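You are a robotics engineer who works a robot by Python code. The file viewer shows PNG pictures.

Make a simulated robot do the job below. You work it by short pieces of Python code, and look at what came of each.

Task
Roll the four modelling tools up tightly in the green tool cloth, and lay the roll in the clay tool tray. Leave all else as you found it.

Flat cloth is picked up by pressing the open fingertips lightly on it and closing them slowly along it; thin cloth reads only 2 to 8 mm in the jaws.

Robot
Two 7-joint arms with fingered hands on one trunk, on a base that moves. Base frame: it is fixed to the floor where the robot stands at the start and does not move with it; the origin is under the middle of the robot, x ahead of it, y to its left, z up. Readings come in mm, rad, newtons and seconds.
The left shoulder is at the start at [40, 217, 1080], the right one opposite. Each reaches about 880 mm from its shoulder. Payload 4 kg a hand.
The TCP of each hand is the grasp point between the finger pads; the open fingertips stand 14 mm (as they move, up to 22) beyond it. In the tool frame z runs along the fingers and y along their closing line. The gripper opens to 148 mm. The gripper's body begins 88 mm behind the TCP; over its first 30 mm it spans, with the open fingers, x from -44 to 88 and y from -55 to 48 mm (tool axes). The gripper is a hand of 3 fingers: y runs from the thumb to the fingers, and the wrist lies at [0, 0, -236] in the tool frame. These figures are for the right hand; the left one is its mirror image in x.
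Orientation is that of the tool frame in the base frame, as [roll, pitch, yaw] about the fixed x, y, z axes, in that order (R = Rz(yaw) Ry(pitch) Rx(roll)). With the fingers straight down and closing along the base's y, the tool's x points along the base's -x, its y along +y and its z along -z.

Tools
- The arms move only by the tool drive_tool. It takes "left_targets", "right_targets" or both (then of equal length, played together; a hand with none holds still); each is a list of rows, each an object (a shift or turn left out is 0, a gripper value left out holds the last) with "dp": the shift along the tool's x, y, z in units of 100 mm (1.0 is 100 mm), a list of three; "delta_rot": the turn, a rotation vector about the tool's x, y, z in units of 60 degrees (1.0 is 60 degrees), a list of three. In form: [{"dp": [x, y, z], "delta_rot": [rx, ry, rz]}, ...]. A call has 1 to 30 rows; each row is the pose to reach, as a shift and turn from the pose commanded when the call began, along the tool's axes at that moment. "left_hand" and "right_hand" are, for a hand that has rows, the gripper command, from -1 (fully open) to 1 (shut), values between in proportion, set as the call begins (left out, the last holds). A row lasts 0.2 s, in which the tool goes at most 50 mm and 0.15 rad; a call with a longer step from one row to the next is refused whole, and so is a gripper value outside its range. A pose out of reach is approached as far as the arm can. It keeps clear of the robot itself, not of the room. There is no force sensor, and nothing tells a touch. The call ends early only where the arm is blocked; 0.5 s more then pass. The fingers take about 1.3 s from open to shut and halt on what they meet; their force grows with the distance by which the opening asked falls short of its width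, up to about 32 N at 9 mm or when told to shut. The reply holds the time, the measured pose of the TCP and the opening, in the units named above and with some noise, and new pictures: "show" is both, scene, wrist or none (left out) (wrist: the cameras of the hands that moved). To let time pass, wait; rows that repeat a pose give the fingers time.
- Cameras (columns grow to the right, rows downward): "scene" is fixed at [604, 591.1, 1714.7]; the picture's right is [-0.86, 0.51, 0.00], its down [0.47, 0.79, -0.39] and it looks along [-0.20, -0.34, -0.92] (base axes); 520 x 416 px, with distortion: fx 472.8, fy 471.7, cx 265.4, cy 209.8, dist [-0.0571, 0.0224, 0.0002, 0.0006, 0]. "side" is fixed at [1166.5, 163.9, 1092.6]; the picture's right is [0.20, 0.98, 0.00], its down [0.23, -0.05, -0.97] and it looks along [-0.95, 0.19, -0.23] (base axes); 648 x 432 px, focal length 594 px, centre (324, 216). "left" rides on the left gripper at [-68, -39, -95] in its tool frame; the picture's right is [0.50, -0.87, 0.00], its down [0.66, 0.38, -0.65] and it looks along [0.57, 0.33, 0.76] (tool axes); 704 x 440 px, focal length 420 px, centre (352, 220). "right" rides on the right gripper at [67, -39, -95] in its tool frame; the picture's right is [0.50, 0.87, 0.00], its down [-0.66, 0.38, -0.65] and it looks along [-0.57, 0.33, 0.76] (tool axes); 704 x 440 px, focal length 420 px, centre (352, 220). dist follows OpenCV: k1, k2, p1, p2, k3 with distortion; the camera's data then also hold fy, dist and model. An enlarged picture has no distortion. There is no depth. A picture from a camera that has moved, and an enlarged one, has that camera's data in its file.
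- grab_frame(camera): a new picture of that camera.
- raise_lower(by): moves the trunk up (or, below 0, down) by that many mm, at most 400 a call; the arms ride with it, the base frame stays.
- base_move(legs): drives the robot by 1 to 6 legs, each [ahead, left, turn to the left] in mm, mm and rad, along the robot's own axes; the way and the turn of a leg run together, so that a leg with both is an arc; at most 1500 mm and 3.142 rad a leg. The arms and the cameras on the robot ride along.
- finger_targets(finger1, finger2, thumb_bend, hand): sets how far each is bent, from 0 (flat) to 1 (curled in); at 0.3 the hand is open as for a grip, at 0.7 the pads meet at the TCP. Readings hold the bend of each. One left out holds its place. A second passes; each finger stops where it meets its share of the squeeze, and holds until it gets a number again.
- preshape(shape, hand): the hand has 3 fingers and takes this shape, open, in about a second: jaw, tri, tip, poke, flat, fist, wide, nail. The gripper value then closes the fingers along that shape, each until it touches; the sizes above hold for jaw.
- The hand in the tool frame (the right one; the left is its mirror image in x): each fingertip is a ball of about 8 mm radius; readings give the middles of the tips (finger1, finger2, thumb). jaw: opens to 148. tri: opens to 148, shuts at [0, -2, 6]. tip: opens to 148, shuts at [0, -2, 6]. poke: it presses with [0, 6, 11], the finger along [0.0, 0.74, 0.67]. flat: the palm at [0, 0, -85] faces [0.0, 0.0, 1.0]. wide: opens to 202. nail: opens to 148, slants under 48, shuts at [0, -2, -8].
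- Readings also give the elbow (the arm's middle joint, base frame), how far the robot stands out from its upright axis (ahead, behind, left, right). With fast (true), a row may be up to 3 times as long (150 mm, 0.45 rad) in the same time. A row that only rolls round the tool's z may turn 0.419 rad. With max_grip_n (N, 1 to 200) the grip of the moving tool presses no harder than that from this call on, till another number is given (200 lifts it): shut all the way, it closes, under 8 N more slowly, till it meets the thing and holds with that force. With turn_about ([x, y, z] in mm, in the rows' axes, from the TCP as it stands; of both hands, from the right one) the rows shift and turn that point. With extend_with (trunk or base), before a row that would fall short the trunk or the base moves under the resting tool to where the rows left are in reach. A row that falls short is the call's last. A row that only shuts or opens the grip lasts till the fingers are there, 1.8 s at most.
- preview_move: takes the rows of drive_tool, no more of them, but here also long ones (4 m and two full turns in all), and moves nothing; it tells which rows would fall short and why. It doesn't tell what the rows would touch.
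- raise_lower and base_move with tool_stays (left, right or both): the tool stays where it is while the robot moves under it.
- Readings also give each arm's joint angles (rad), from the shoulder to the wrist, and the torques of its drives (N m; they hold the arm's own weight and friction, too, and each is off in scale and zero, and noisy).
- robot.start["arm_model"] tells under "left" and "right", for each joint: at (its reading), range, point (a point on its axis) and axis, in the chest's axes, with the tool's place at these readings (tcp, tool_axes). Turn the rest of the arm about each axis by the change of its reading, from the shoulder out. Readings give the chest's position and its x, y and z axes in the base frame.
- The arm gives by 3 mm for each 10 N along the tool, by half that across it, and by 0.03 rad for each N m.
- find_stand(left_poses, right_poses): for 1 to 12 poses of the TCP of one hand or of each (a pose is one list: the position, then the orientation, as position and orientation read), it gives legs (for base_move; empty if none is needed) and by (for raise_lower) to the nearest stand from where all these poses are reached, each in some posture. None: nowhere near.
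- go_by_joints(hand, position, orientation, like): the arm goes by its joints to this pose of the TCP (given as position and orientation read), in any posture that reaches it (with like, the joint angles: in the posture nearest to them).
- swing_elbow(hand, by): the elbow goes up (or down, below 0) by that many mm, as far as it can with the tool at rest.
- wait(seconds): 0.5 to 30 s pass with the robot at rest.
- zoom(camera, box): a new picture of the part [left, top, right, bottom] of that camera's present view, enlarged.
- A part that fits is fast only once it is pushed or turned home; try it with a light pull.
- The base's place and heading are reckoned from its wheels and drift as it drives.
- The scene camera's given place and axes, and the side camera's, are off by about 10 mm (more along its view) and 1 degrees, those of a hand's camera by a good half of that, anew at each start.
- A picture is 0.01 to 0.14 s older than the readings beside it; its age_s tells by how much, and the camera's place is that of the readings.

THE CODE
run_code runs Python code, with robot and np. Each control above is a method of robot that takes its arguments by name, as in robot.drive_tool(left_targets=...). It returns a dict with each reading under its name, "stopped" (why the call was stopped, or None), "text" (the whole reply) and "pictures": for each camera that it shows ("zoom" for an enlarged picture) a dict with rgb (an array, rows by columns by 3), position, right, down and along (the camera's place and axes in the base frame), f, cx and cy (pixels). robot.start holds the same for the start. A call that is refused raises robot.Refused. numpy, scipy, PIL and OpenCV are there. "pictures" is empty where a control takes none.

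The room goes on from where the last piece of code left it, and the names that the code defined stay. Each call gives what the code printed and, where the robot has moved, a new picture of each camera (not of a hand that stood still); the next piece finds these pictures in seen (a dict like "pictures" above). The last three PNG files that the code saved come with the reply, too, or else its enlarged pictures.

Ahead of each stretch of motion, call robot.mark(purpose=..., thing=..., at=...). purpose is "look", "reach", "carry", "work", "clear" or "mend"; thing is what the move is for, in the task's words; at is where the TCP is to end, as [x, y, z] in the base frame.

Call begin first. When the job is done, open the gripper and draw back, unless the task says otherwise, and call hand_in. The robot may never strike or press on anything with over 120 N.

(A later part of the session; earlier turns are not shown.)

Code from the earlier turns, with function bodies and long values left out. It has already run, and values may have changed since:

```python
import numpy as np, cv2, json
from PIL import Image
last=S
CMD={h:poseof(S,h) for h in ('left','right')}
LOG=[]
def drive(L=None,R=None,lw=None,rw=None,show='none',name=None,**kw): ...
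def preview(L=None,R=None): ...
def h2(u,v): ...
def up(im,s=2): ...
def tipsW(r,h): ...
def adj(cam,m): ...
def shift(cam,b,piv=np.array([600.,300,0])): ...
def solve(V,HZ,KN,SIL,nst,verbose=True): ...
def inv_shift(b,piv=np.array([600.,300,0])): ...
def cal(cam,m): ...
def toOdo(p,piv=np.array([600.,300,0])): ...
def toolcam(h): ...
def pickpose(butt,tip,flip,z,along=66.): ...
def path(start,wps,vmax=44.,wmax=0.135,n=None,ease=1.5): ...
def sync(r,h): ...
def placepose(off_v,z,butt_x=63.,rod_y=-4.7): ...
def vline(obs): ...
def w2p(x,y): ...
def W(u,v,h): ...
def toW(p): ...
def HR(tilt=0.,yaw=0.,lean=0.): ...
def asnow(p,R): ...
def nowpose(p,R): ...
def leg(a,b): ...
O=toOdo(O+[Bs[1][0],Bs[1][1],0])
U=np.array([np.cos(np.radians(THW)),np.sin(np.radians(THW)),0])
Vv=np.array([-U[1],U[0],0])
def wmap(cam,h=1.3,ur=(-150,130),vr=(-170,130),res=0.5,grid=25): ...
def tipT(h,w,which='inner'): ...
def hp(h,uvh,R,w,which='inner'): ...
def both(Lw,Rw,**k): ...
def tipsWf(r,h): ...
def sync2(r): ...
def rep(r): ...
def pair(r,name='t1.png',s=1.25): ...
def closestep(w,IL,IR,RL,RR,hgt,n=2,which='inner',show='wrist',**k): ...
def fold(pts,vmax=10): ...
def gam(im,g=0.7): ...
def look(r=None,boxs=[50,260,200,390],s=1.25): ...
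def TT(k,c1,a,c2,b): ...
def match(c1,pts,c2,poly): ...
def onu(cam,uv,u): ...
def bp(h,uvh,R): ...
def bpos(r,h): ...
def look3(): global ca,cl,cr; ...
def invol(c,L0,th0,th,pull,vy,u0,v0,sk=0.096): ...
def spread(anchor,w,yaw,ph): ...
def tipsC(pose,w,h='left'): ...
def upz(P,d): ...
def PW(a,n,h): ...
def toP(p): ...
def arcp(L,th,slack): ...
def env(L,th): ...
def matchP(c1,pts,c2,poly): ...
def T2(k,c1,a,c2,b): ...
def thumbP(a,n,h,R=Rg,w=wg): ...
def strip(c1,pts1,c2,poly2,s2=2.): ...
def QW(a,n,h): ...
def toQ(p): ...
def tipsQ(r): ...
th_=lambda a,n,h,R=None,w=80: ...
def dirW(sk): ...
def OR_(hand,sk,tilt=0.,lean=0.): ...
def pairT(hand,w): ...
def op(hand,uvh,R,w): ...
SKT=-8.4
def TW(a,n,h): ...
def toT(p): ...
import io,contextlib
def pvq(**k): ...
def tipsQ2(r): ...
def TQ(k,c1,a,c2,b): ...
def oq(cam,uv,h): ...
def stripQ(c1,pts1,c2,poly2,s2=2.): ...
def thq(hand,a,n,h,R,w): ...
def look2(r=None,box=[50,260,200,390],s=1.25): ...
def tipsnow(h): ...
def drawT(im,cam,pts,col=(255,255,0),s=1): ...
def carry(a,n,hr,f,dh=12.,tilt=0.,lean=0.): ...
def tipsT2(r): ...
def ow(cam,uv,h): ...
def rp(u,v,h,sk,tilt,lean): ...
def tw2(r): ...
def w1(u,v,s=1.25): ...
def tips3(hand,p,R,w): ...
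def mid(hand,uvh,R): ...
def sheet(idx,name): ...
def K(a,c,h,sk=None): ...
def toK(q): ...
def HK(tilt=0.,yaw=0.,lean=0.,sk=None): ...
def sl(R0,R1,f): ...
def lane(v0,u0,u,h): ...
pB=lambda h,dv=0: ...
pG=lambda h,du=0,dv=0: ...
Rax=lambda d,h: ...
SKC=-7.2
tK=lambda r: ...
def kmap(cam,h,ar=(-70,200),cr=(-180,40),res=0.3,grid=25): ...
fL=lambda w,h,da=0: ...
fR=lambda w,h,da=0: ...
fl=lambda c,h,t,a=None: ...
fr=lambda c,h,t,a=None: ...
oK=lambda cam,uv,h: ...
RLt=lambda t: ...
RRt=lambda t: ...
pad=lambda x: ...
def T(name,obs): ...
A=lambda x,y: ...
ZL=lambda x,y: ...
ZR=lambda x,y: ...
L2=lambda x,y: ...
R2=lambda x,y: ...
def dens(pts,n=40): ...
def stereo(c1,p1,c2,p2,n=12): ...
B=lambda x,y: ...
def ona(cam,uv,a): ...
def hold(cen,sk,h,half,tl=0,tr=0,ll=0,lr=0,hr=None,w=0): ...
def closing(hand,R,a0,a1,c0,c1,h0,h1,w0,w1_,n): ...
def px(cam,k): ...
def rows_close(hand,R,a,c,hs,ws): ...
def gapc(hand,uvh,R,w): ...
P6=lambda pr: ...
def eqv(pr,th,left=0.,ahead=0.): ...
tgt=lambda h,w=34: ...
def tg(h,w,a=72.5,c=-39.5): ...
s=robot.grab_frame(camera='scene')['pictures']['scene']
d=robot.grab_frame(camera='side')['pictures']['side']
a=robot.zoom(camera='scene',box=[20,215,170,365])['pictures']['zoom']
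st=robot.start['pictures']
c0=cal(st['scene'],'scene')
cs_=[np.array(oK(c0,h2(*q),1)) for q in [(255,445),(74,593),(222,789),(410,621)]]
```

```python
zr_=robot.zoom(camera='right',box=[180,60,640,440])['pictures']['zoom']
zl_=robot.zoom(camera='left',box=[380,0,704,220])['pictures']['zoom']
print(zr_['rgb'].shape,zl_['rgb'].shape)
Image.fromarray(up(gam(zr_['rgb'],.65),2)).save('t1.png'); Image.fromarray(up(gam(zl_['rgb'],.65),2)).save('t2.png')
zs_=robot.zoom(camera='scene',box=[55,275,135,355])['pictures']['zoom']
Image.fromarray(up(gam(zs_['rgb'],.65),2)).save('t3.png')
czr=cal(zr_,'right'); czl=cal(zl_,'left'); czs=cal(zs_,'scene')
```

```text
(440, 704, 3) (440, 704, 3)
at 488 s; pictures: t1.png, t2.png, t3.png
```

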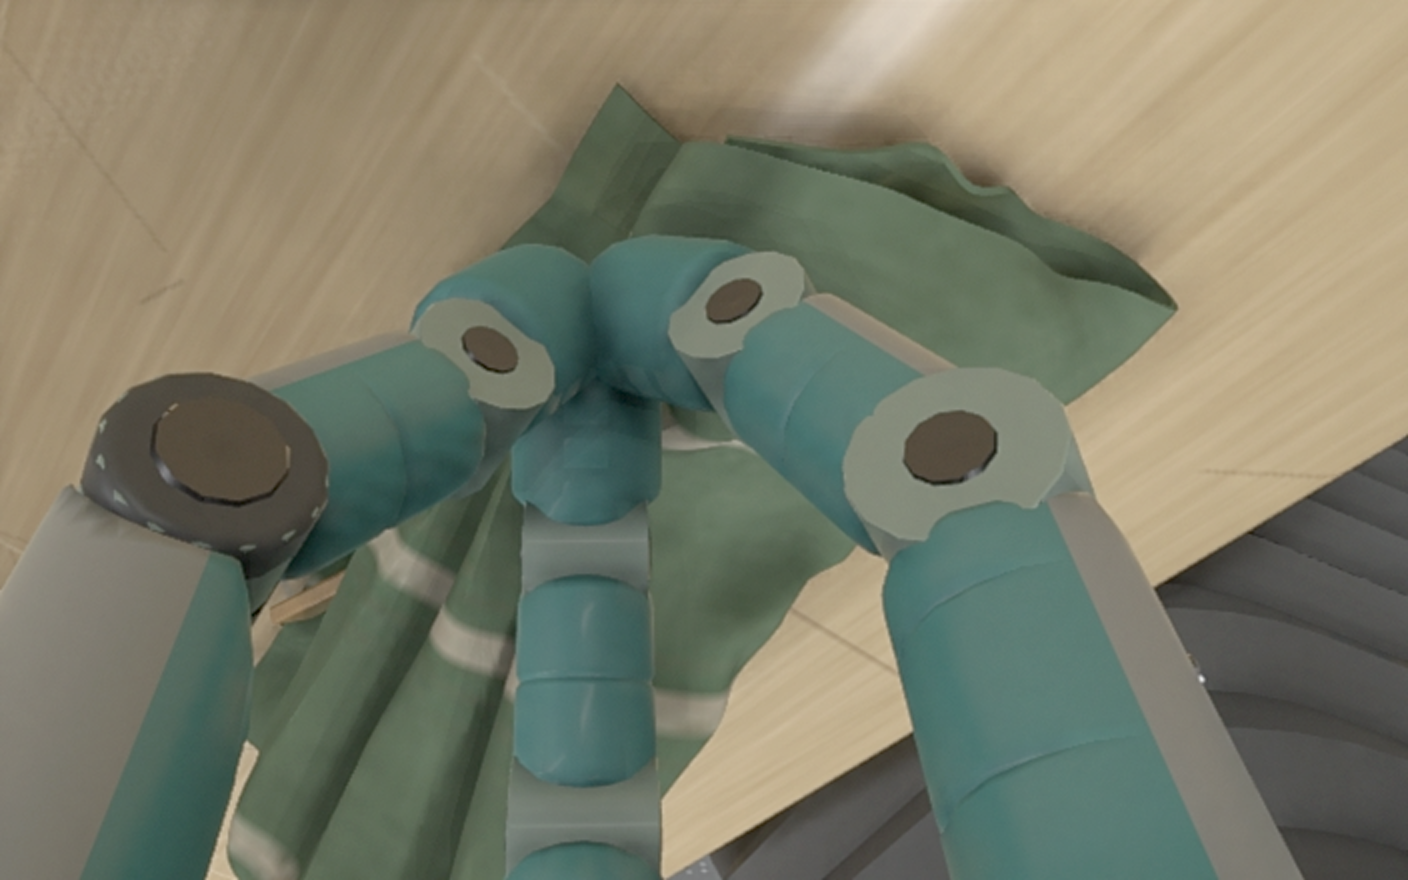

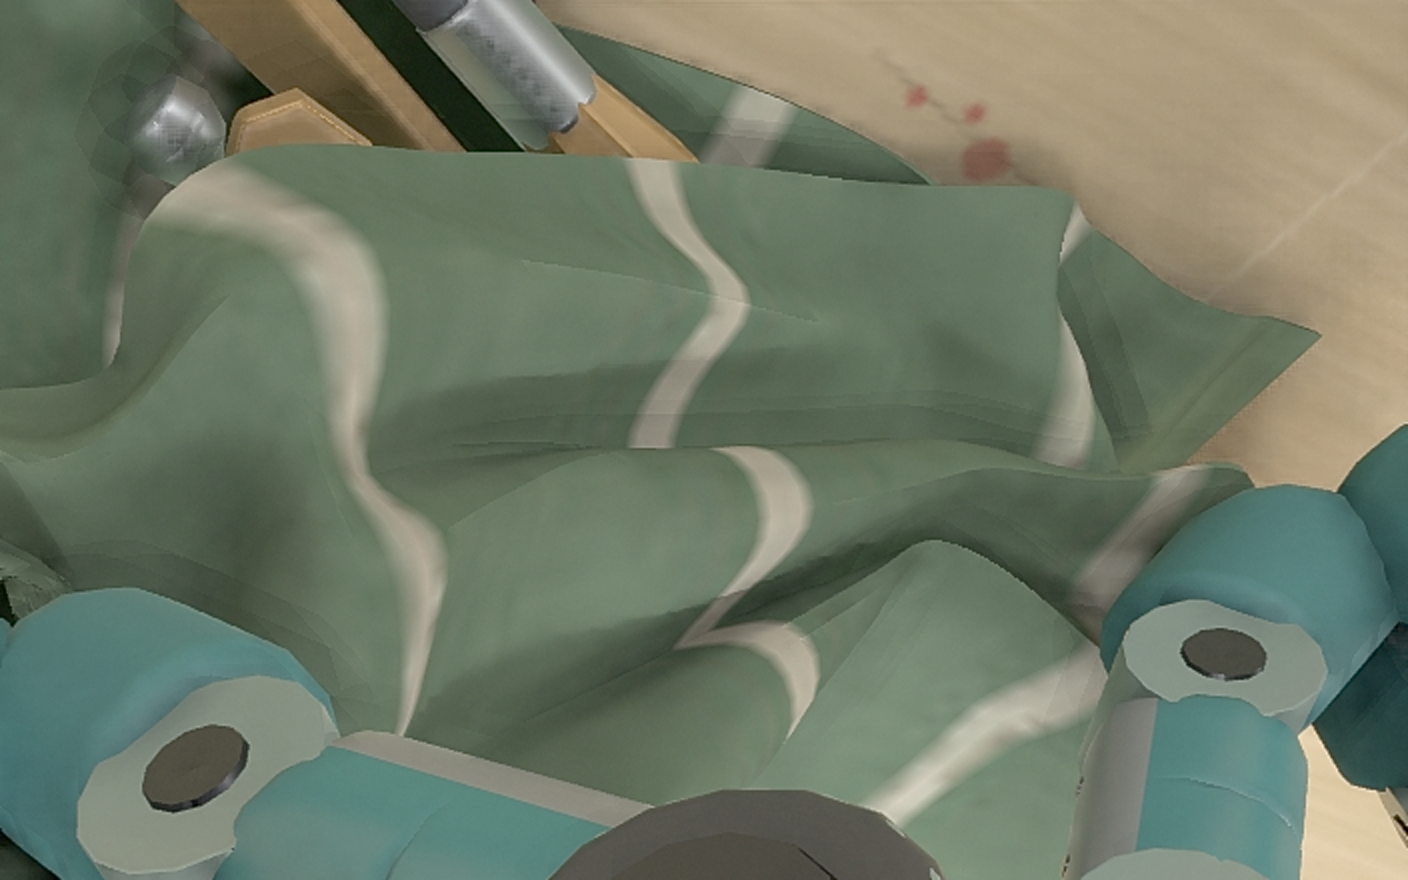

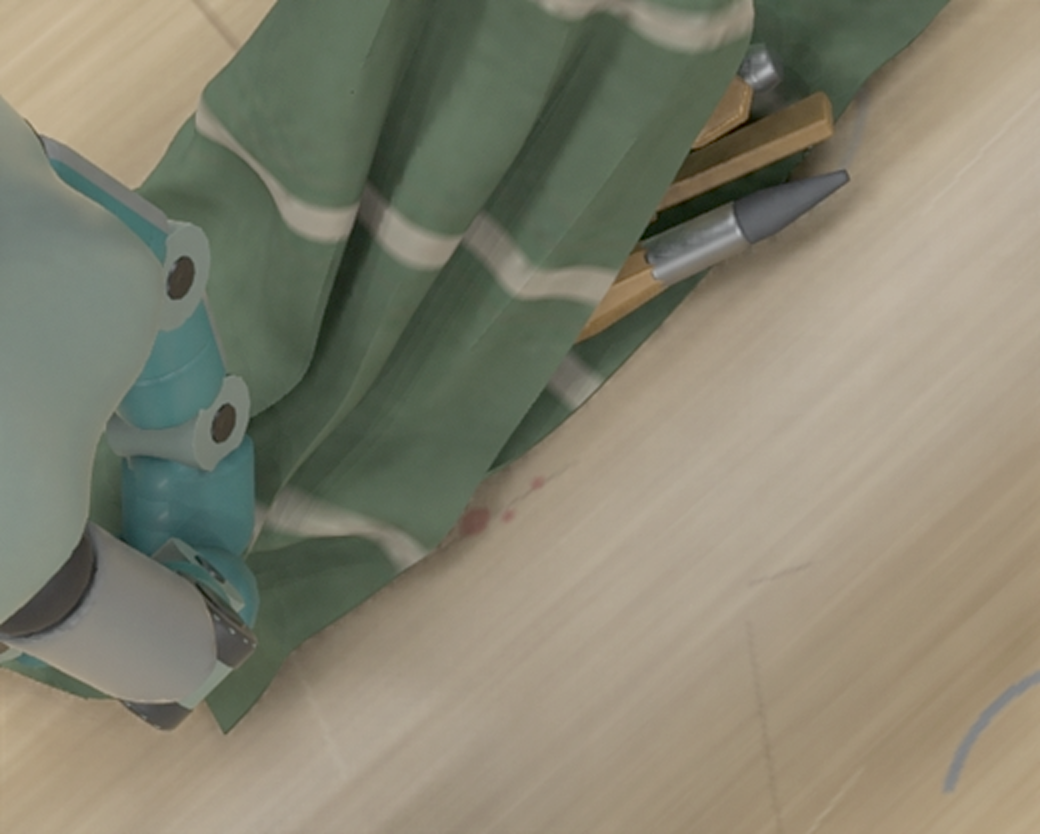

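```python
H2f=lambda L_:[h2(*q) for q in L_]
print('mid 1'); stereo(czl,H2f([(655,160),(690,240),(735,295),(680,380),(650,445)]),czs,H2f([(615,285),(560,288),(520,282),(475,230)]),6)
print('mid 2'); stereo(czl,H2f([(740,452),(795,505),(760,570),(690,640)]),czs,H2f([(470,232),(445,252),(400,243),(365,205)]),5)
print('mid 3'); stereo(czl,H2f([(700,640),(780,635),(810,690),(795,730)]),czs,H2f([(360,205),(345,225),(300,222),(245,150),(205,115)]),5)
print('s3 1'); stereo(czl,H2f([(1078,212),(1060,280),(1085,400),(1060,455)]),czs,H2f([(425,555),(380,530),(290,505),(262,520)]),6)
print('s3 2'); stereo(czl,H2f([(1190,470),(1100,590)]),czs,H2f([(275,505),(255,540),(240,560)]),3)
print('s3 3'); stereo(czl,H2f([(1095,660),(1000,730),(890,810)]),czr,H2f([(600,440),(665,438),(745,442),(850,480)]),4)
for h_ in (10,15,20,25): print(h_,[oK(czl,h2(*q),h_) for q in [(1190,470),(1100,590),(1095,660),(1000,730),(890,810),(935,542),(960,443)]])
```

```text
mid 1
   [ 21.1 -47.5  18.2] 0.0
   [ 26.2 -50.3  20.6] 0.0
   [ 29.2 -51.5  27.2] 0.0
   [ 30.9 -55.3  30. ] 0.0
   [ 31.7 -61.   30.6] 0.0
   [ 32.4 -65.6  31.8] 1.2
mid 2
   [ 37.2 -61.8  37.8] 0.0
   [ 38.3 -61.4  45.7] 0.0
   [ 41.3 -65.9  46. ] 0.0
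   [ 42.4 -71.6  45.8] 0.0
   [ 43.5 -76.5  43.6] 1.5
mid 3
   [ 52.7 -80.5  34.8] 0.0
   [ 49.  -75.1  43.7] 0.0
   [ 47.5 -72.   50.3] 0.0
   [ 49.9 -73.2  53.7] 0.0
   [ 51.7 -77.1  54.9] 0.0
s3 1
   [ 71.9 -30.5   7.1] 0.0
   [ 73.9 -34.7   8.9] 0.0
   [ 76.3 -38.1  11.8] 0.0
   [ 78.9 -41.   15.6] 0.0
   [ 81.8 -44.3  18.5] 0.0
   [ 89.8 -49.3  12.9] 0.3
s3 2
   [ 81.8 -41.8  35.1] 0.3
   [ 83.2 -45.6  33.7] 3.5
   [ 84.2 -49.4  33.1] 6.9
s3 3
   [ 90.9 -61.2  38. ] 0.0
   [ 94.8 -70.3  33.7] 0.0
   [ 97.5 -80.   30.5] 0.0
   [ 99.6 -90.3  27.7] 0.0
10 [[108.7, -43.7, 10.0], [114.0, -59.7, 10.0], [123.1, -66.9, 10.0], [121.5, -80.4, 10.0], [119.5, -97.1, 10.0], [89.2, -64.9, 10.0], [80.9, -54.5, 10.0]]
15 [[103.5, -43.4, 15.0], [108.5, -58.9, 15.0], [117.3, -65.9, 15.0], [115.8, -79.0, 15.0], [113.8, -95.2, 15.0], [84.5, -63.9, 15.0], [76.4, -53.9, 15.0]]
20 [[98.1, -43.0, 20.0], [103.0, -58.0, 20.0], [111.6, -64.8, 20.0], [110.1, -77.6, 20.0], [108.2, -93.3, 20.0], [79.7, -63.0, 20.0], [71.8, -53.2, 20.0]]
25 [[92.8, -42.7, 25.0], [97.6, -57.3, 25.0], [105.8, -63.8, 25.0], [104.5, -76.2, 25.0], [102.6, -91.4, 25.0], [75.0, -62.0, 25.0], [67.3, -52.6, 25.0]]
at 488 s; pictures: none, as the robot has not moved
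```

```python
T('apex',[(czl,h2(935,542)),(czs,h2(305,380))])
Rp1=HK(-12,10,8); w=38
pA=gapc('right',K(88,-46,45),Rp1,w); pB=gapc('right',K(86,-47,27),Rp1,w)
print([toK(t).round(0) for t in tips3('right',pB[0],Rp1,w)])
Rw=path(CMD['right'],[(pA[0],Rp1,10),(pB[0],Rp1,8)])
print(len(Rw),pvq(R=Rw))
# later poses, only previewed
for cc,tl in ((-190,-12),(-205,-12),(-205,-20),(-220,-20)):
    pz=mid('right',K(120,cc,45),HK(tl,10,8)); print(cc,tl,pvq(R=path(CMD['right'],[pz])))
for cc in (-200,-220,-240):
    pz=mid('left',K(-30,cc,45),OR_('left',SKC,0,-4)); print(cc,pvq(L=path(CMD['left'],[pz])))
```

```text
apex [ 68.6 -60.   31.1] [0.9 0.9]
[array([113., -63.,  27.]), array([ 67., -71.,  35.]), array([ 82., -27.,  23.])]
7 every row is in reach
-190 -12 right hand would fall short: row 3, 4, 5 (row 3: joint 4 at its end (1 is at the shoulder); short by 13.0 mm and 0.017 rad; the last pose is in reach with the trunk moved
-205 -12 right hand would fall short: row 3, 4, 5, 6 (row 3: joint 4 at its end (1 is at the shoulder); short by 7.0 mm and 0.017 rad; the last pose is in reach with the trunk mov
-205 -20 right hand would fall short: row 5, 6 (row 5: joint 4 at its end (1 is at the shoulder); short by 30.0 mm and 0.087 rad; the last pose is in reach with the trunk moved by
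-220 -20 right hand would fall short: row 4, 5, 6 (row 4: joint 4 at its end (1 is at the shoulder); short by 22.0 mm and 0.052 rad; the last pose is in reach with the trunk moved
-200 every row is in reach
-220 every row is in reach
-240 every row is in reach
at 491 s; pictures: scene, side
```

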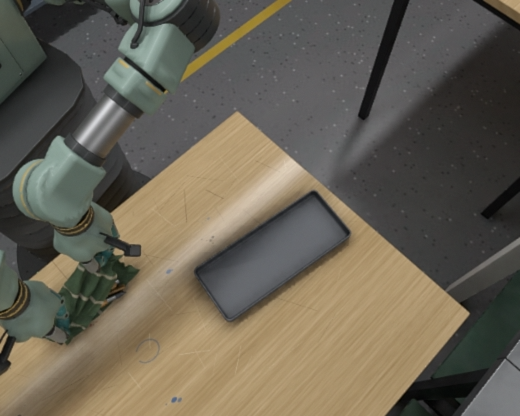

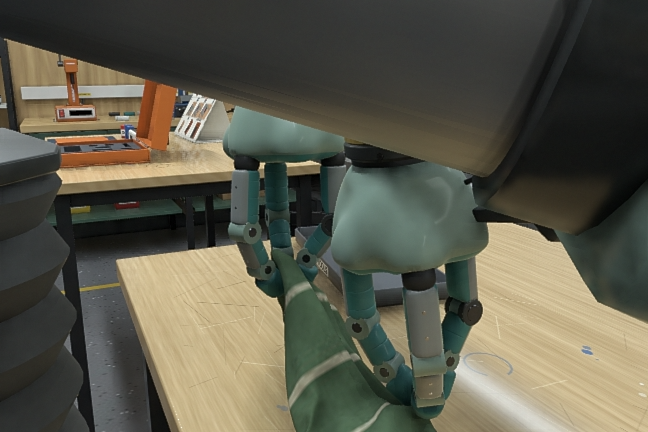

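```python
am=robot.start['arm_model']
for h in ('left','right'):
    print(h,json.dumps(am[h])[:1500])
pz=mid('right',K(120,-205,45),HK(-12,10,8))
with contextlib.redirect_stdout(io.StringIO()): pv=preview(R=path(CMD['right'],[pz]))
print(pv['text'][:900]); print(pz[0], pz[0]+pz[1].apply([0,0,-236]))
print(U,Vv,O)
```

```text
left {"at": [1.83713, 1.29434, -1.38998, 1.63241, -2.58187, 2.6611, -2.31954], "range": [[-1.15192, 2.96706], [-0.40143, 2.56563], [-2.56563, 2.56563], [0.03491, 2.51327], [-2.86234, 2.86234], [-2.86234, 2.86234], [-3.00197, 3.00197]], "point": [[35.7, 143.8, 1.3], [35.7, 214.0, 1.5], [64.5, 319.3, 9.7], [157.7, 557.1, 41.7], [242.4, 556.3, 82.1], [402.3, 494.3, 161.4], [402.7, 494.6, 106.4]], "axis": [[0.0, -1.0, -0.0024], [-0.2671, -0.0023, 0.9637], [-0.2631, -0.9618, -0.0752], [0.4294, -0.0469, -0.9019], [-0.8461, 0.3282, -0.4199], [-0.5931, 0.6324, 0.4983], [-0.0077, -0.0043, 1.0]], "slides": [false, false, false, false, false, false, false], "tcp": [404.1, 495.3, -74.2], "tool_axes": [[-1.0, 0.0003, -0.0077], [0.0002, 1.0, 0.0043], [0.0077, 0.0043, -1.0]]}
right {"at": [2.10504, 0.02182, -1.58354, 1.3357, 2.7948, -2.07991, 0.47613], "range": [[-1.15192, 2.96706], [-0.40143, 2.56563], [-2.56563, 2.56563], [0.03491, 2.51327], [-2.86234, 2.86234], [-2.86234, 2.86234], [-3.00197, 3.00197]], "point": [[35.7, -149.0, 0.6], [35.7, -219.2, 0.4], [129.7, -221.7, 56.6], [350.0, -197.5, 187.7], [394.9, -119.3, 213.5], [437.3, 63.3, 236.5], [437.7, 63.6, 181.5]], "axis": [[0.0, -1.0, -0.0024], [0.5126, 0.0021, -0.8587], [0.8584, -0.0231, 0.5124], [-0.5123, 0.0107, 0.8588], [0.2246, 0.9668, 0.122], [0.7735, 0.3997, -0.4919], [0.0081, 0.005, -1.0]], "slides": [false, false, false, false, false, false, false], "tcp": [439.2, 64.5, 0.8], "tool_axes": [[-1.0,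 -0.0003, -0.0081], [-0.0004, 1.0, 0.005], [0.0081, 0.005, -1.0]]}
right hand would fall short: row 3, 4, 5, 6 (row 3: joint 4 at its end (1 is at the shoulder); short by 7.0 mm and 0.017 rad; the last pose is in reach with the trunk moved by 150.0 mm; with extend_with the robot looks for a place from which the rows are in reach)
right fingertips at the last pose, as now bent (base frame): [[871.0, 143.0, 892.0], [859.0, 140.0, 894.0], [863.0, 149.0, 891.0]]
[863.  145.1 900. ] [ 890.8  196.8 1128.6]
[1.  0.2 0. ] [-0.2  1.   0. ] [725.  337.6   0. ]
at 493 s; pictures: scene, side
```

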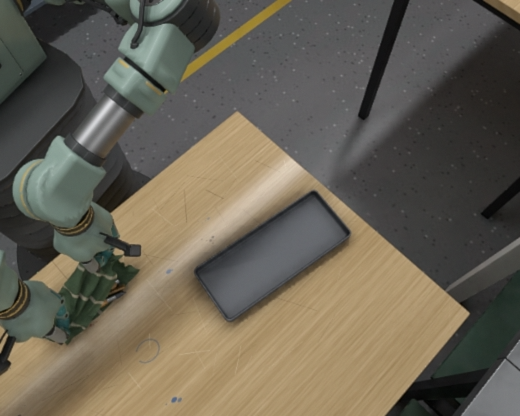

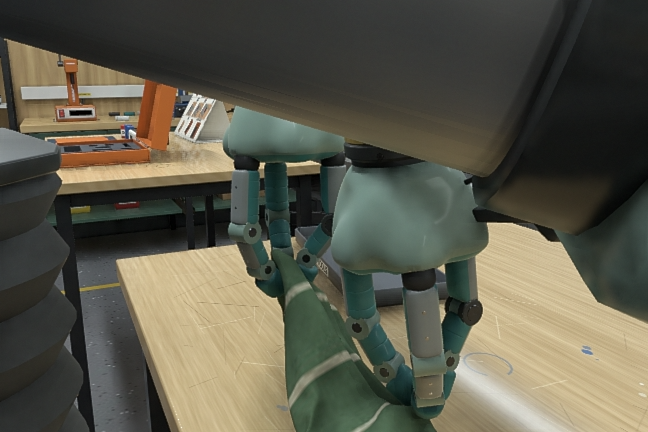

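```python
Rp1=HK(-12,10,8); w=38
pA=gapc('right',K(87,-46,43),Rp1,w); pB=gapc('right',K(84,-47,26),Rp1,w)
Rw=path(CMD['right'],[(pA[0],Rp1,7),(pB[0],Rp1,8)])
robot.mark(purpose='mend',thing='outer layer of the green tool cloth, right side',at=[float(x) for x in pB[0]])
r=drive(R=Rw,rw=w,max_grip_n=200,name='astride lid pleats')
print(tK(r)); cams=look2()
```

```text
{'left': [[-32.0, -98.6, 85.1], [-20.3, -109.1, 86.0], [-24.1, -92.5, 86.5]], 'right': [[112.7, -63.8, 26.0], [67.0, -71.6, 34.5], [82.9, -27.6, 22.6]]}
at 495 s; pictures: scene, right, side, t1.png, t2.png
```

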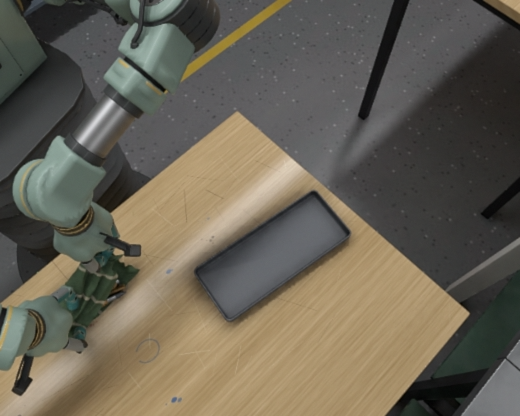

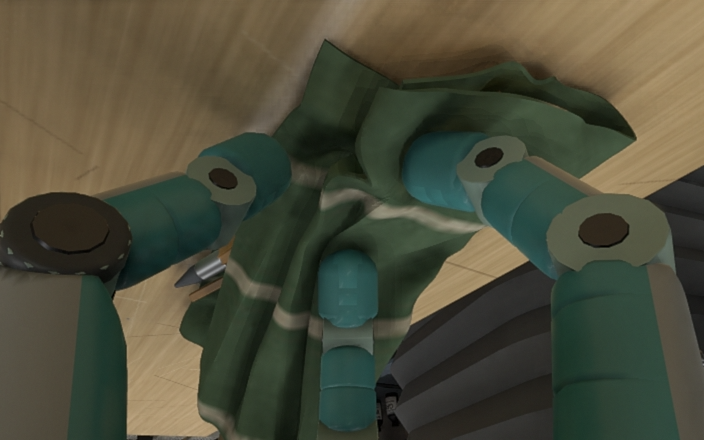

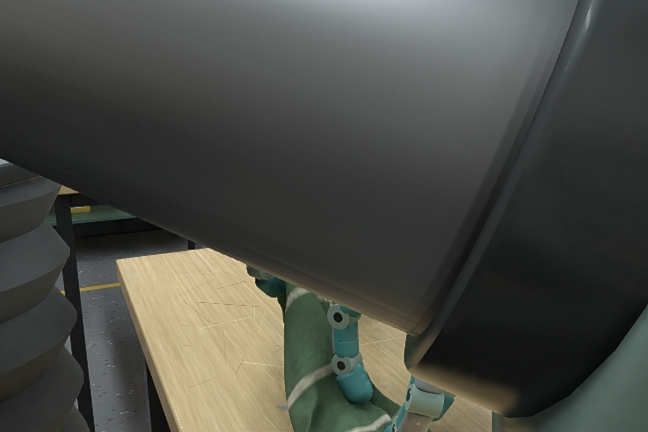

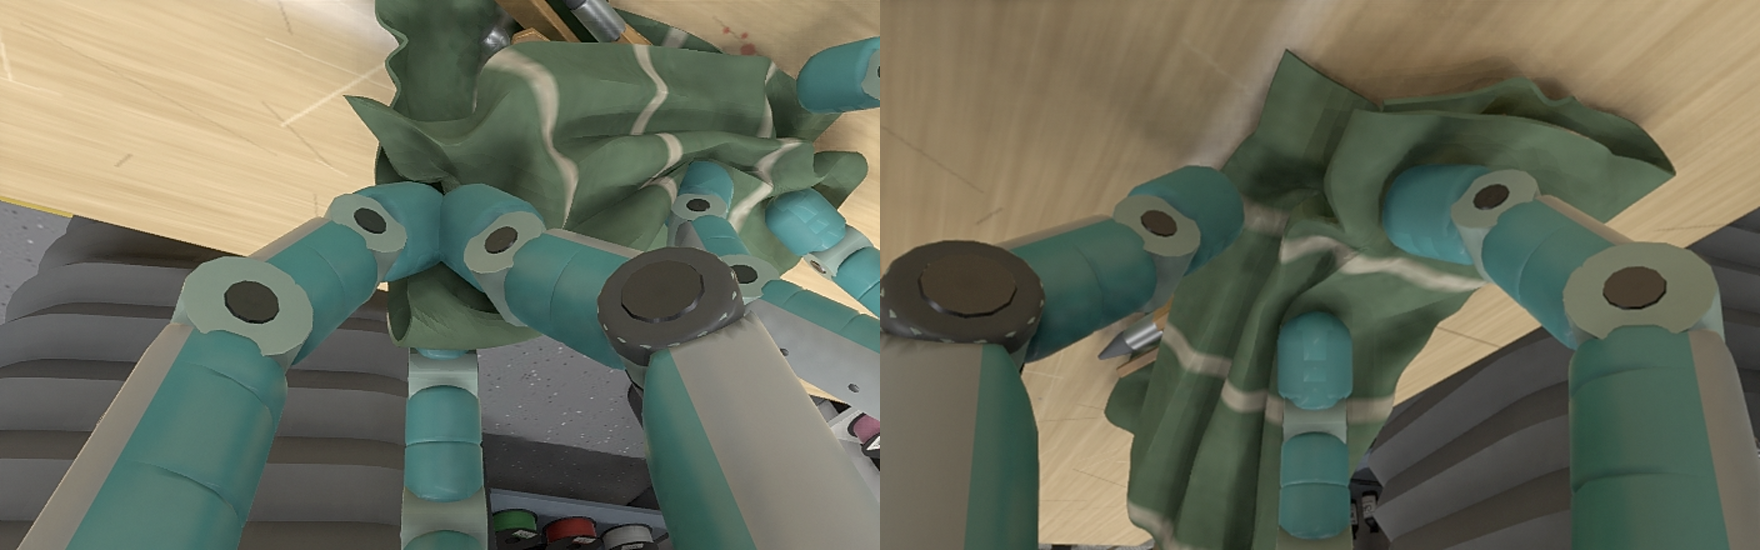

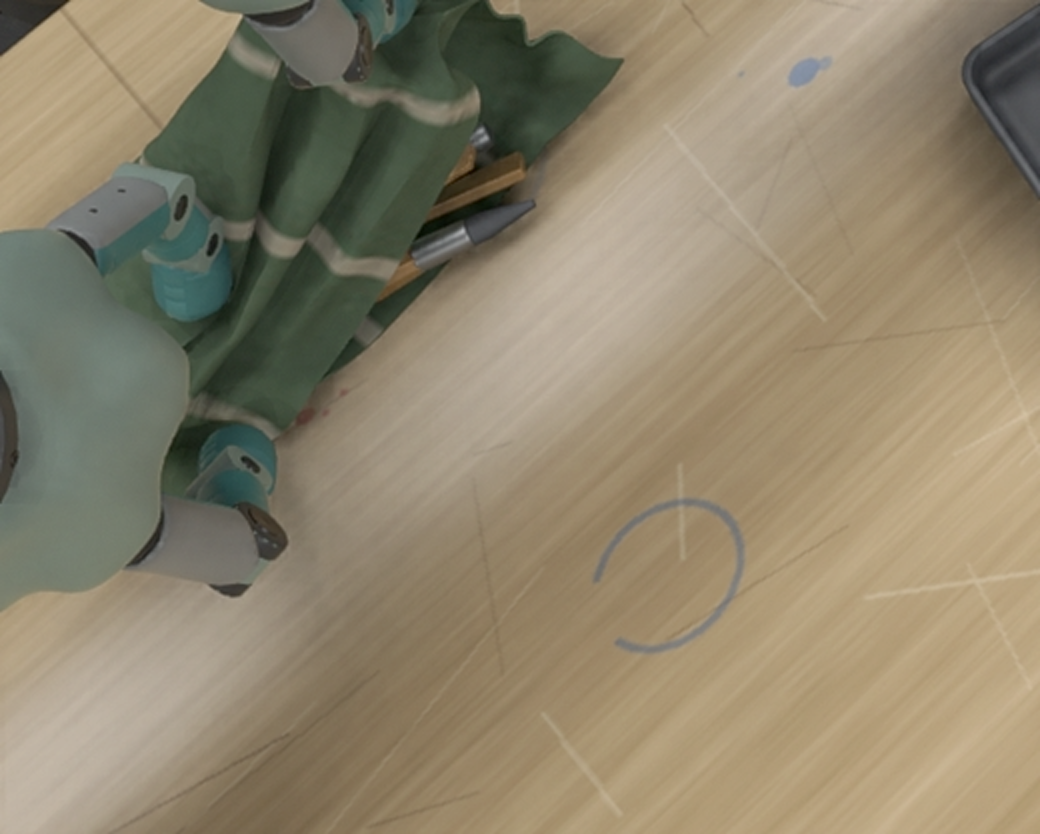

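```python
p0,R0=CMD['right']
dv=W(*K(0,4,-3))-W(*K(0,0,0))
Rw=[(p0+dv*f,R0) for f in np.linspace(0.2,1,6)]
r=drive(R=Rw,rw=0,max_grip_n=14,name='close lid pleats')
print(tK(r),r['right_grip_width'],r['right_bend']); cams=look2()
```

```text
{'left': [[-32.0, -98.6, 85.0], [-20.3, -109.1, 85.9], [-24.1, -92.5, 86.4]], 'right': [[97.3, -52.5, 21.3], [80.9, -55.5, 24.0], [85.7, -40.6, 20.6]]} 0.0 [0.67, 0.69, 0.7]
at 498 s; pictures: scene, right, side, t1.png, t2.png
```

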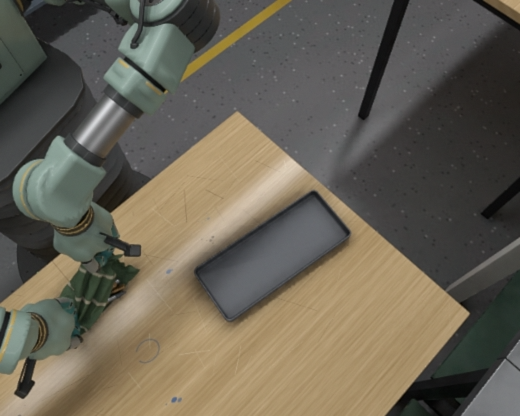

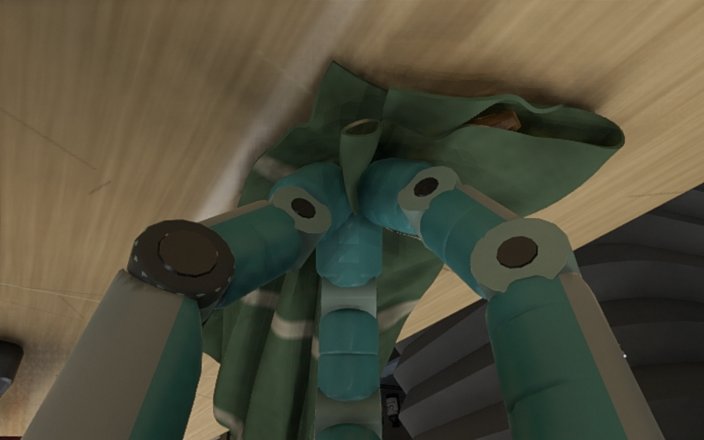

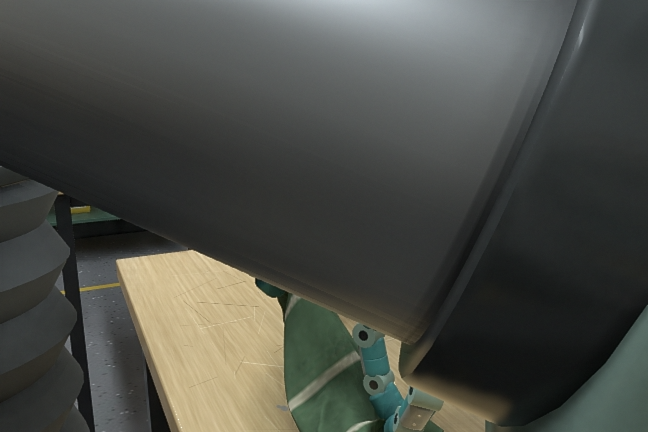

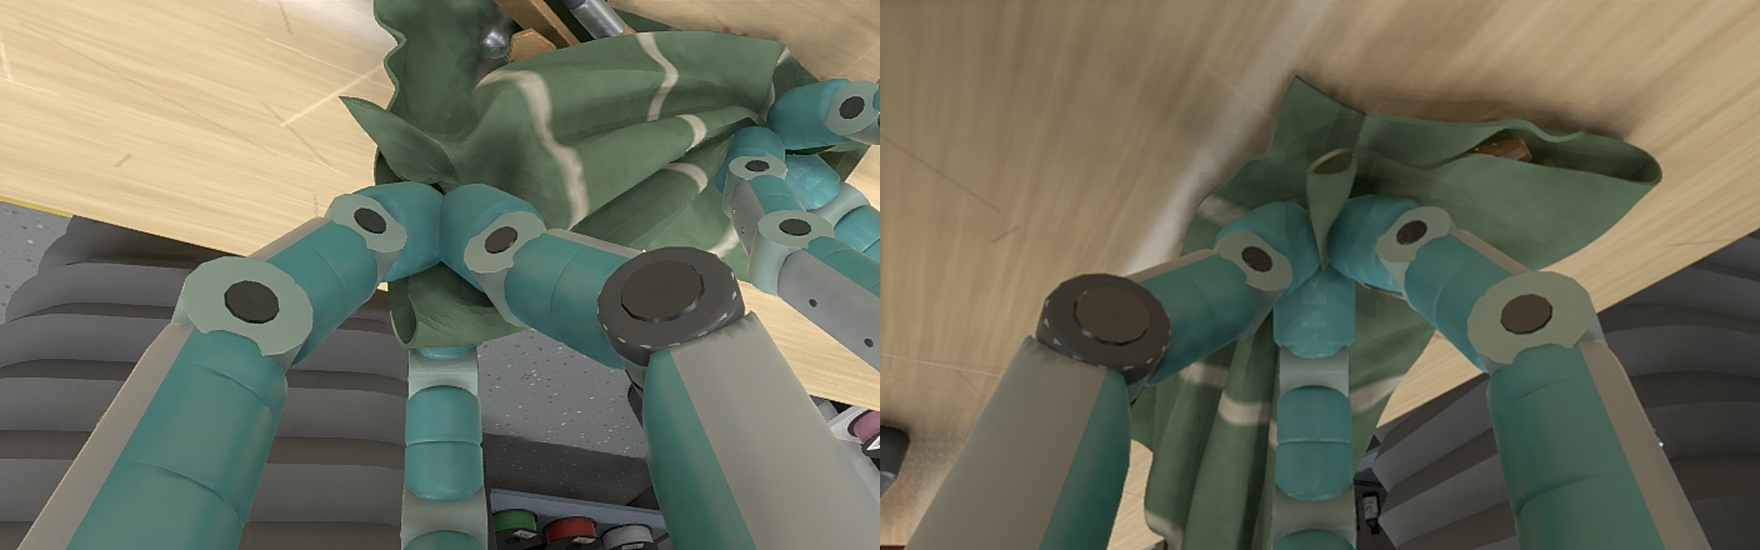

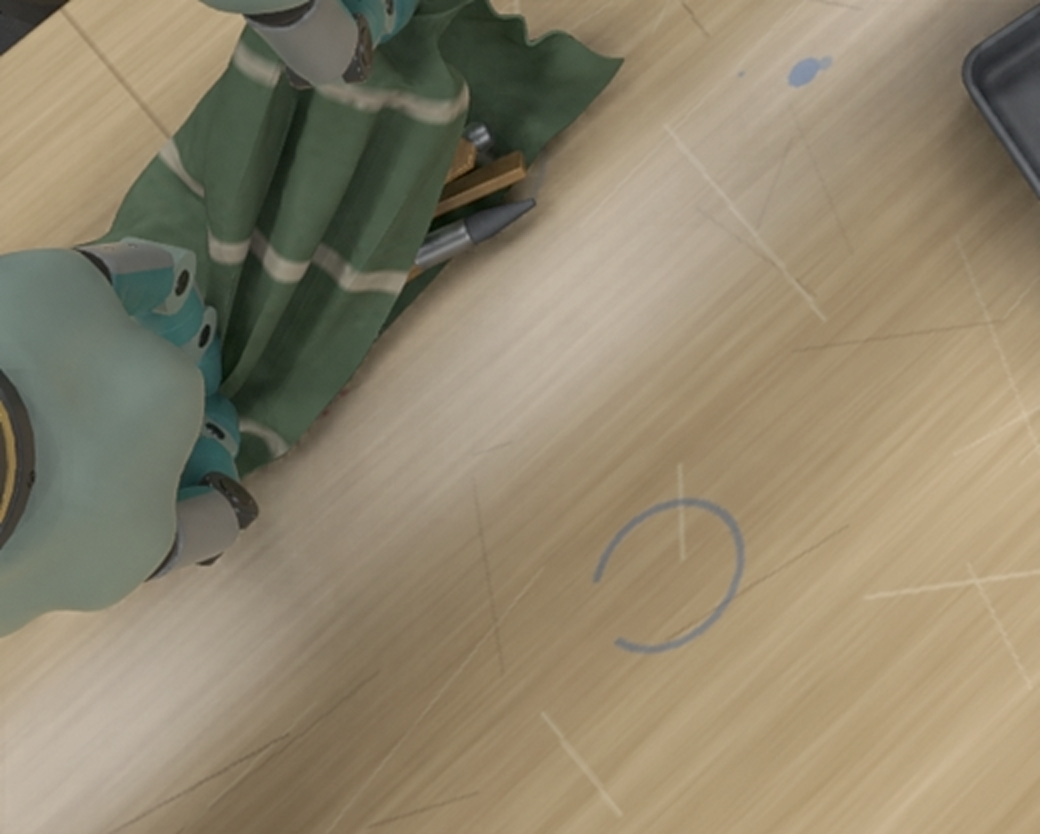

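```python
RL_=CMD['left'][1]
Rq1=HK(-14,4,8)
Lw=[mid('left',K(-22,-125,86),RL_)]
Rw=[mid('right',K(98,-66,52),Rp1),mid('right',K(114,-104,76),Rq1)]
mv=both(Lw,Rw,vmax=16); print(len(mv['L']),pvq(**mv))
robot.mark(purpose='mend',thing='outer layer of the green tool cloth, opened to the front',at=[float(x) for x in Rw[-1][0]])
r=drive(**mv,max_grip_n=14,name='lid up')
print(tK(r),r['right_bend']); cams=look2()
```

```text
7 every row is in reach
{'left': [[-24.0, -126.2, 84.1], [-12.3, -136.7, 85.0], [-16.2, -120.1, 85.5]], 'right': [[125.2, -107.8, 74.1], [112.6, -104.4, 78.4], [115.8, -95.7, 72.6]]} [0.67, 0.71, 0.7]
at 504 s; pictures: scene, right, left, side, t1.png, t2.png
```

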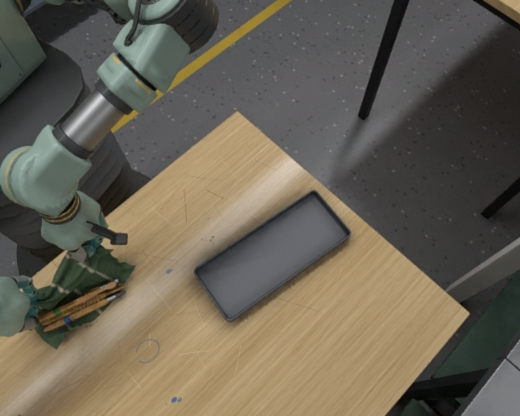

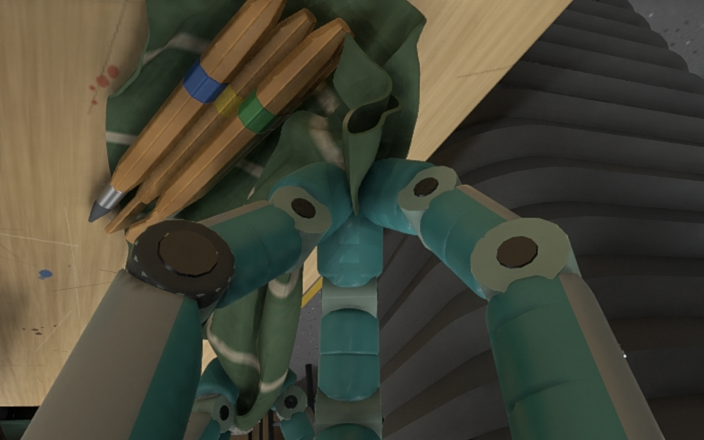

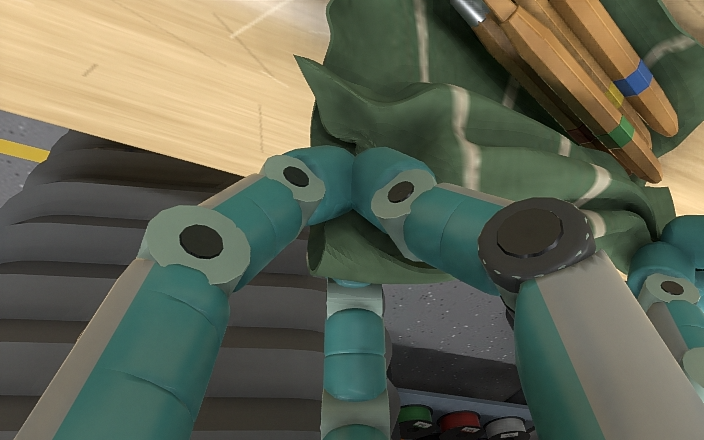

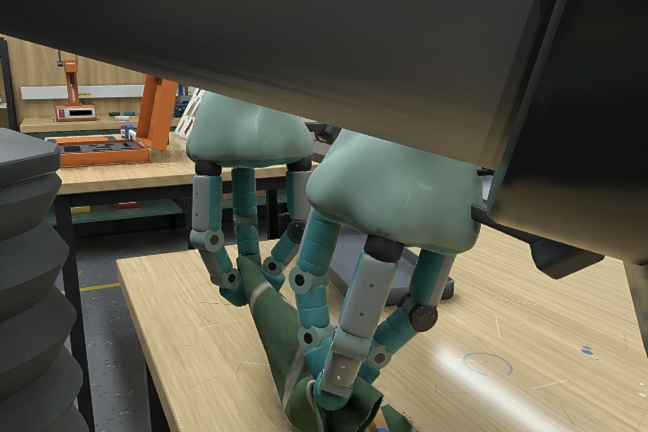

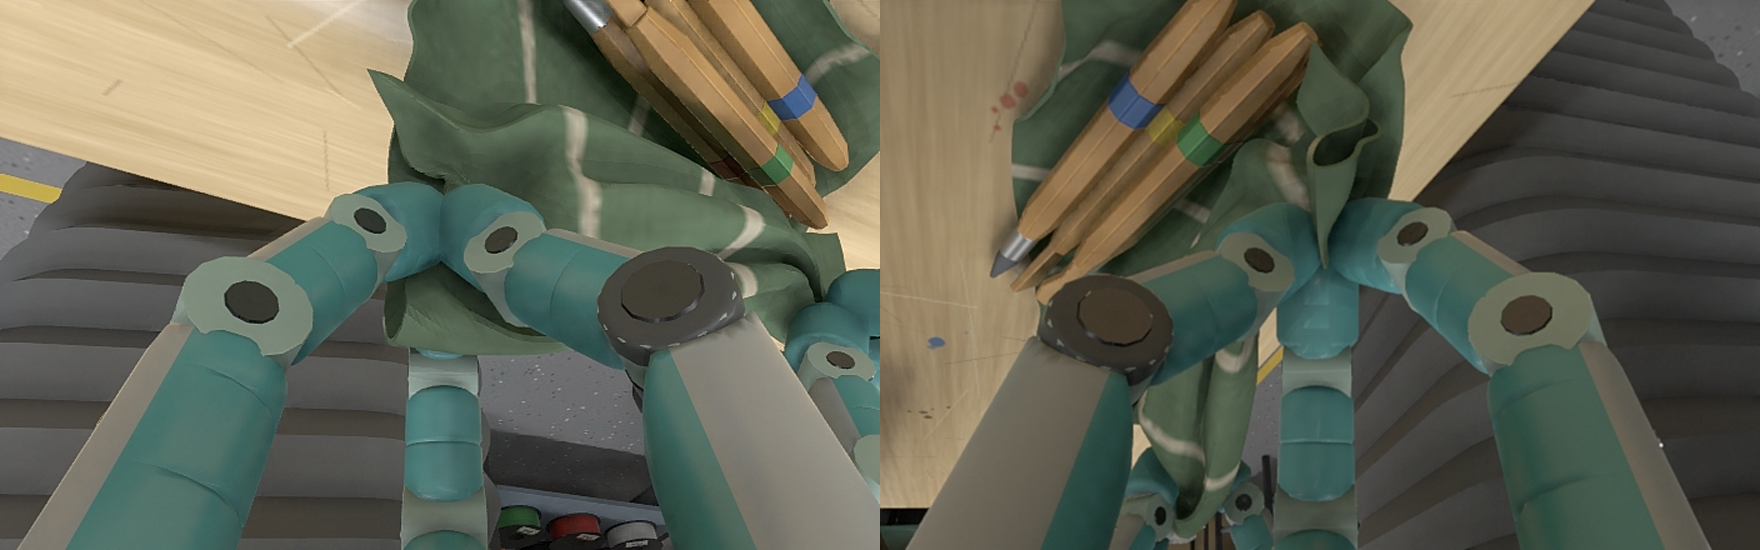

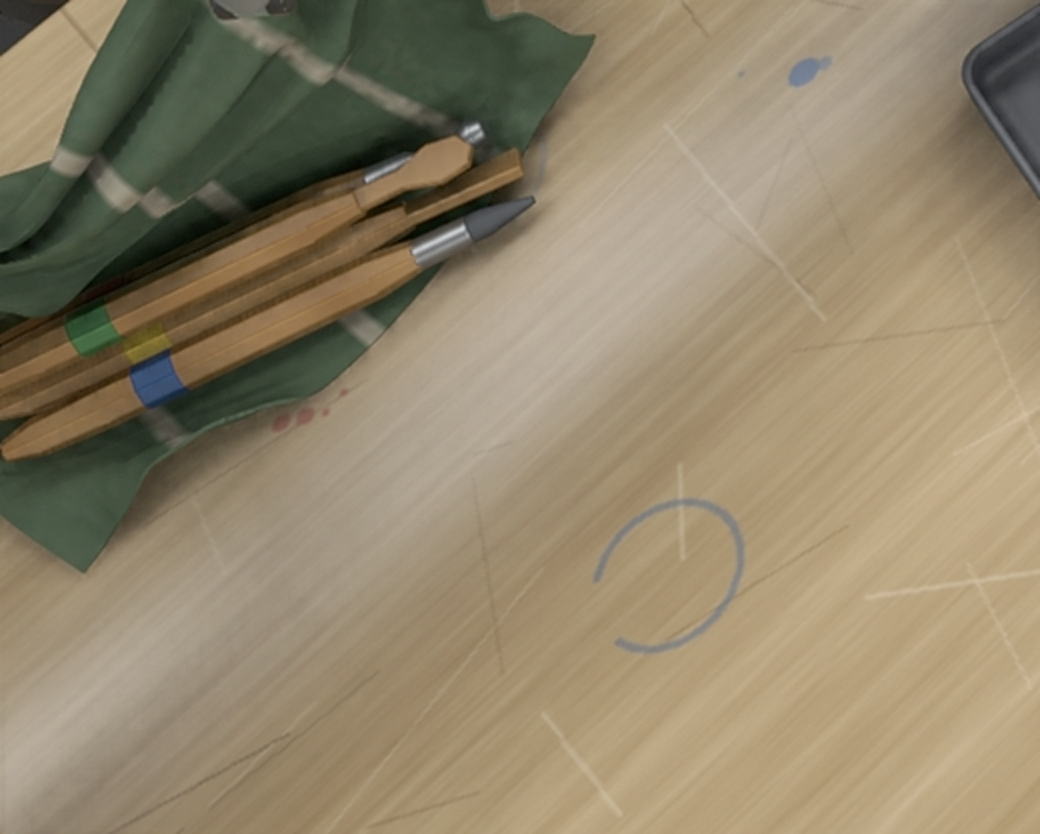

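```python
zs_=robot.zoom(camera='scene',box=[15,240,165,360])['pictures']['zoom']; czs=cal(zs_,'scene')
Image.fromarray(kmap(czs,2,ar=(-90,190),cr=(-190,20),res=0.25)).save('t1.png')
Image.fromarray(kmap(czs,9,ar=(-90,190),cr=(-190,20),res=0.25)).save('t2.png')
```

```text
at 506 s; pictures: t1.png, t2.png
```

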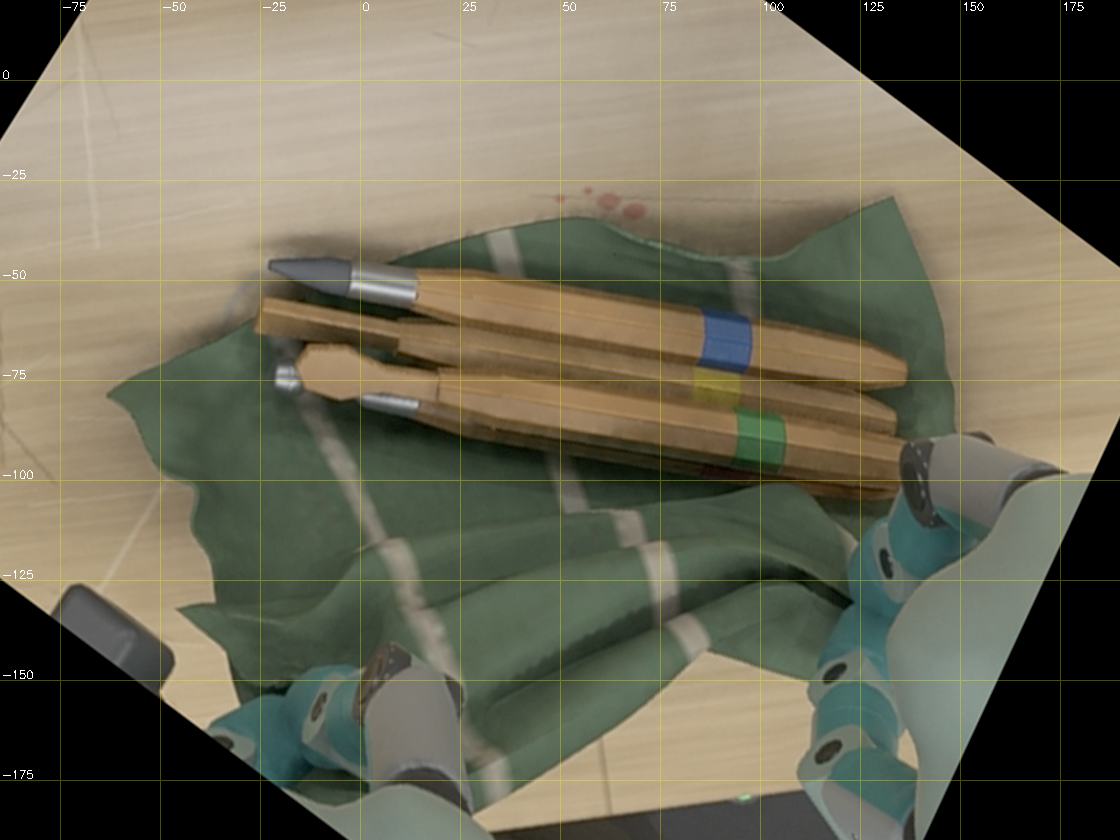

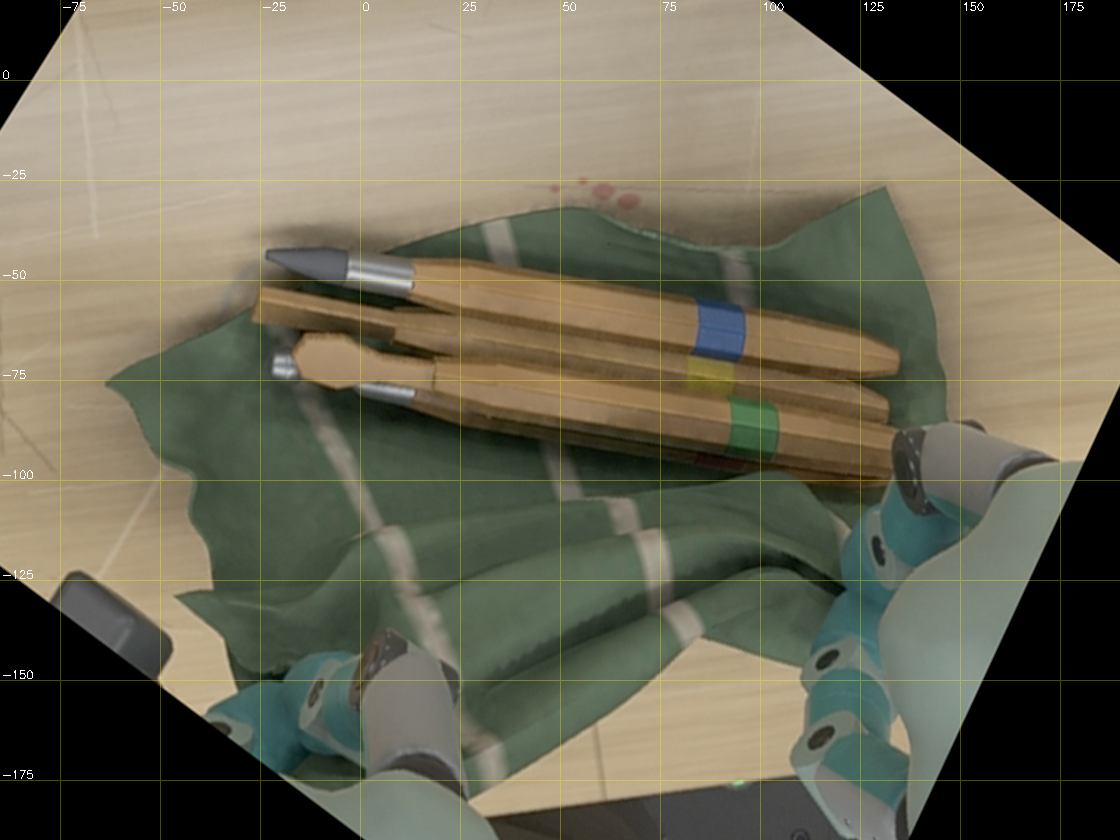

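```python
def P6_(pz): return [float(x) for x in pz[0]]+[float(x) for x in pz[1].as_euler('xyz')]
rp=[mid('right',K(148,-205,35),HK(-14,10,8)),mid('right',K(140,70,12),HK(10,0,0)),mid('right',K(140,-160,12),HK(0,0,0))]
lp=[mid('left',K(0,-215,35),RL_),mid('left',K(-45,50,12),HK(10,0,0)),mid('left',TW(0,0,12),HK(0,0,0,sk=SKT))]
print(robot.find_stand(left_poses=[P6_(p) for p in lp],right_poses=[P6_(p) for p in rp])['text'][:600])
print(robot.find_stand(right_poses=[P6_(p) for p in rp])['text'][:600])
for p in lp: print(pvq(L=path(CMD['left'],[p])))
for a_,c_,tl,ln in ((148,-205,-14,8),(148,-205,-25,0),(148,-195,-25,0),(148,-185,-25,0),(140,-195,-30,-5)):
    with contextlib.redirect_stdout(io.StringIO()): pv=preview(R=path(CMD['right'],[mid('right',K(a_,c_,35),HK(tl,10,ln))],vmax=16))
    print(a_,c_,tl,ln,pv['text'].split('\n')[0][:260])
print(last['right_joint angles'],last['chest position'])
```

```text
legs: [[0.0, 0.0, -0.262]]
by: 0.0
legs: []
by: 100.0
every row is in reach
every row is in reach
every row is in reach
148 -205 -14 8 right hand would fall short: row 6, 7, 8, 9 (row 6: joint 4 at its end (1 is at the shoulder); short by 16.0 mm and 0.017 rad; the last pose is in reach with the trunk moved by 100.0 mm; with extend_with the robot looks for a place from which the rows are in r
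148 -205 -25 0 every row is in reach
148 -195 -25 0 every row is in reach
148 -185 -25 0 every row is in reach
140 -195 -30 -5 every row is in reach
[1.059, 1.026, -0.995, 2.321, 2.423, -2.094, -0.899] [782.9, -132.2, 1177.8]
at 507 s; pictures: scene, side
```

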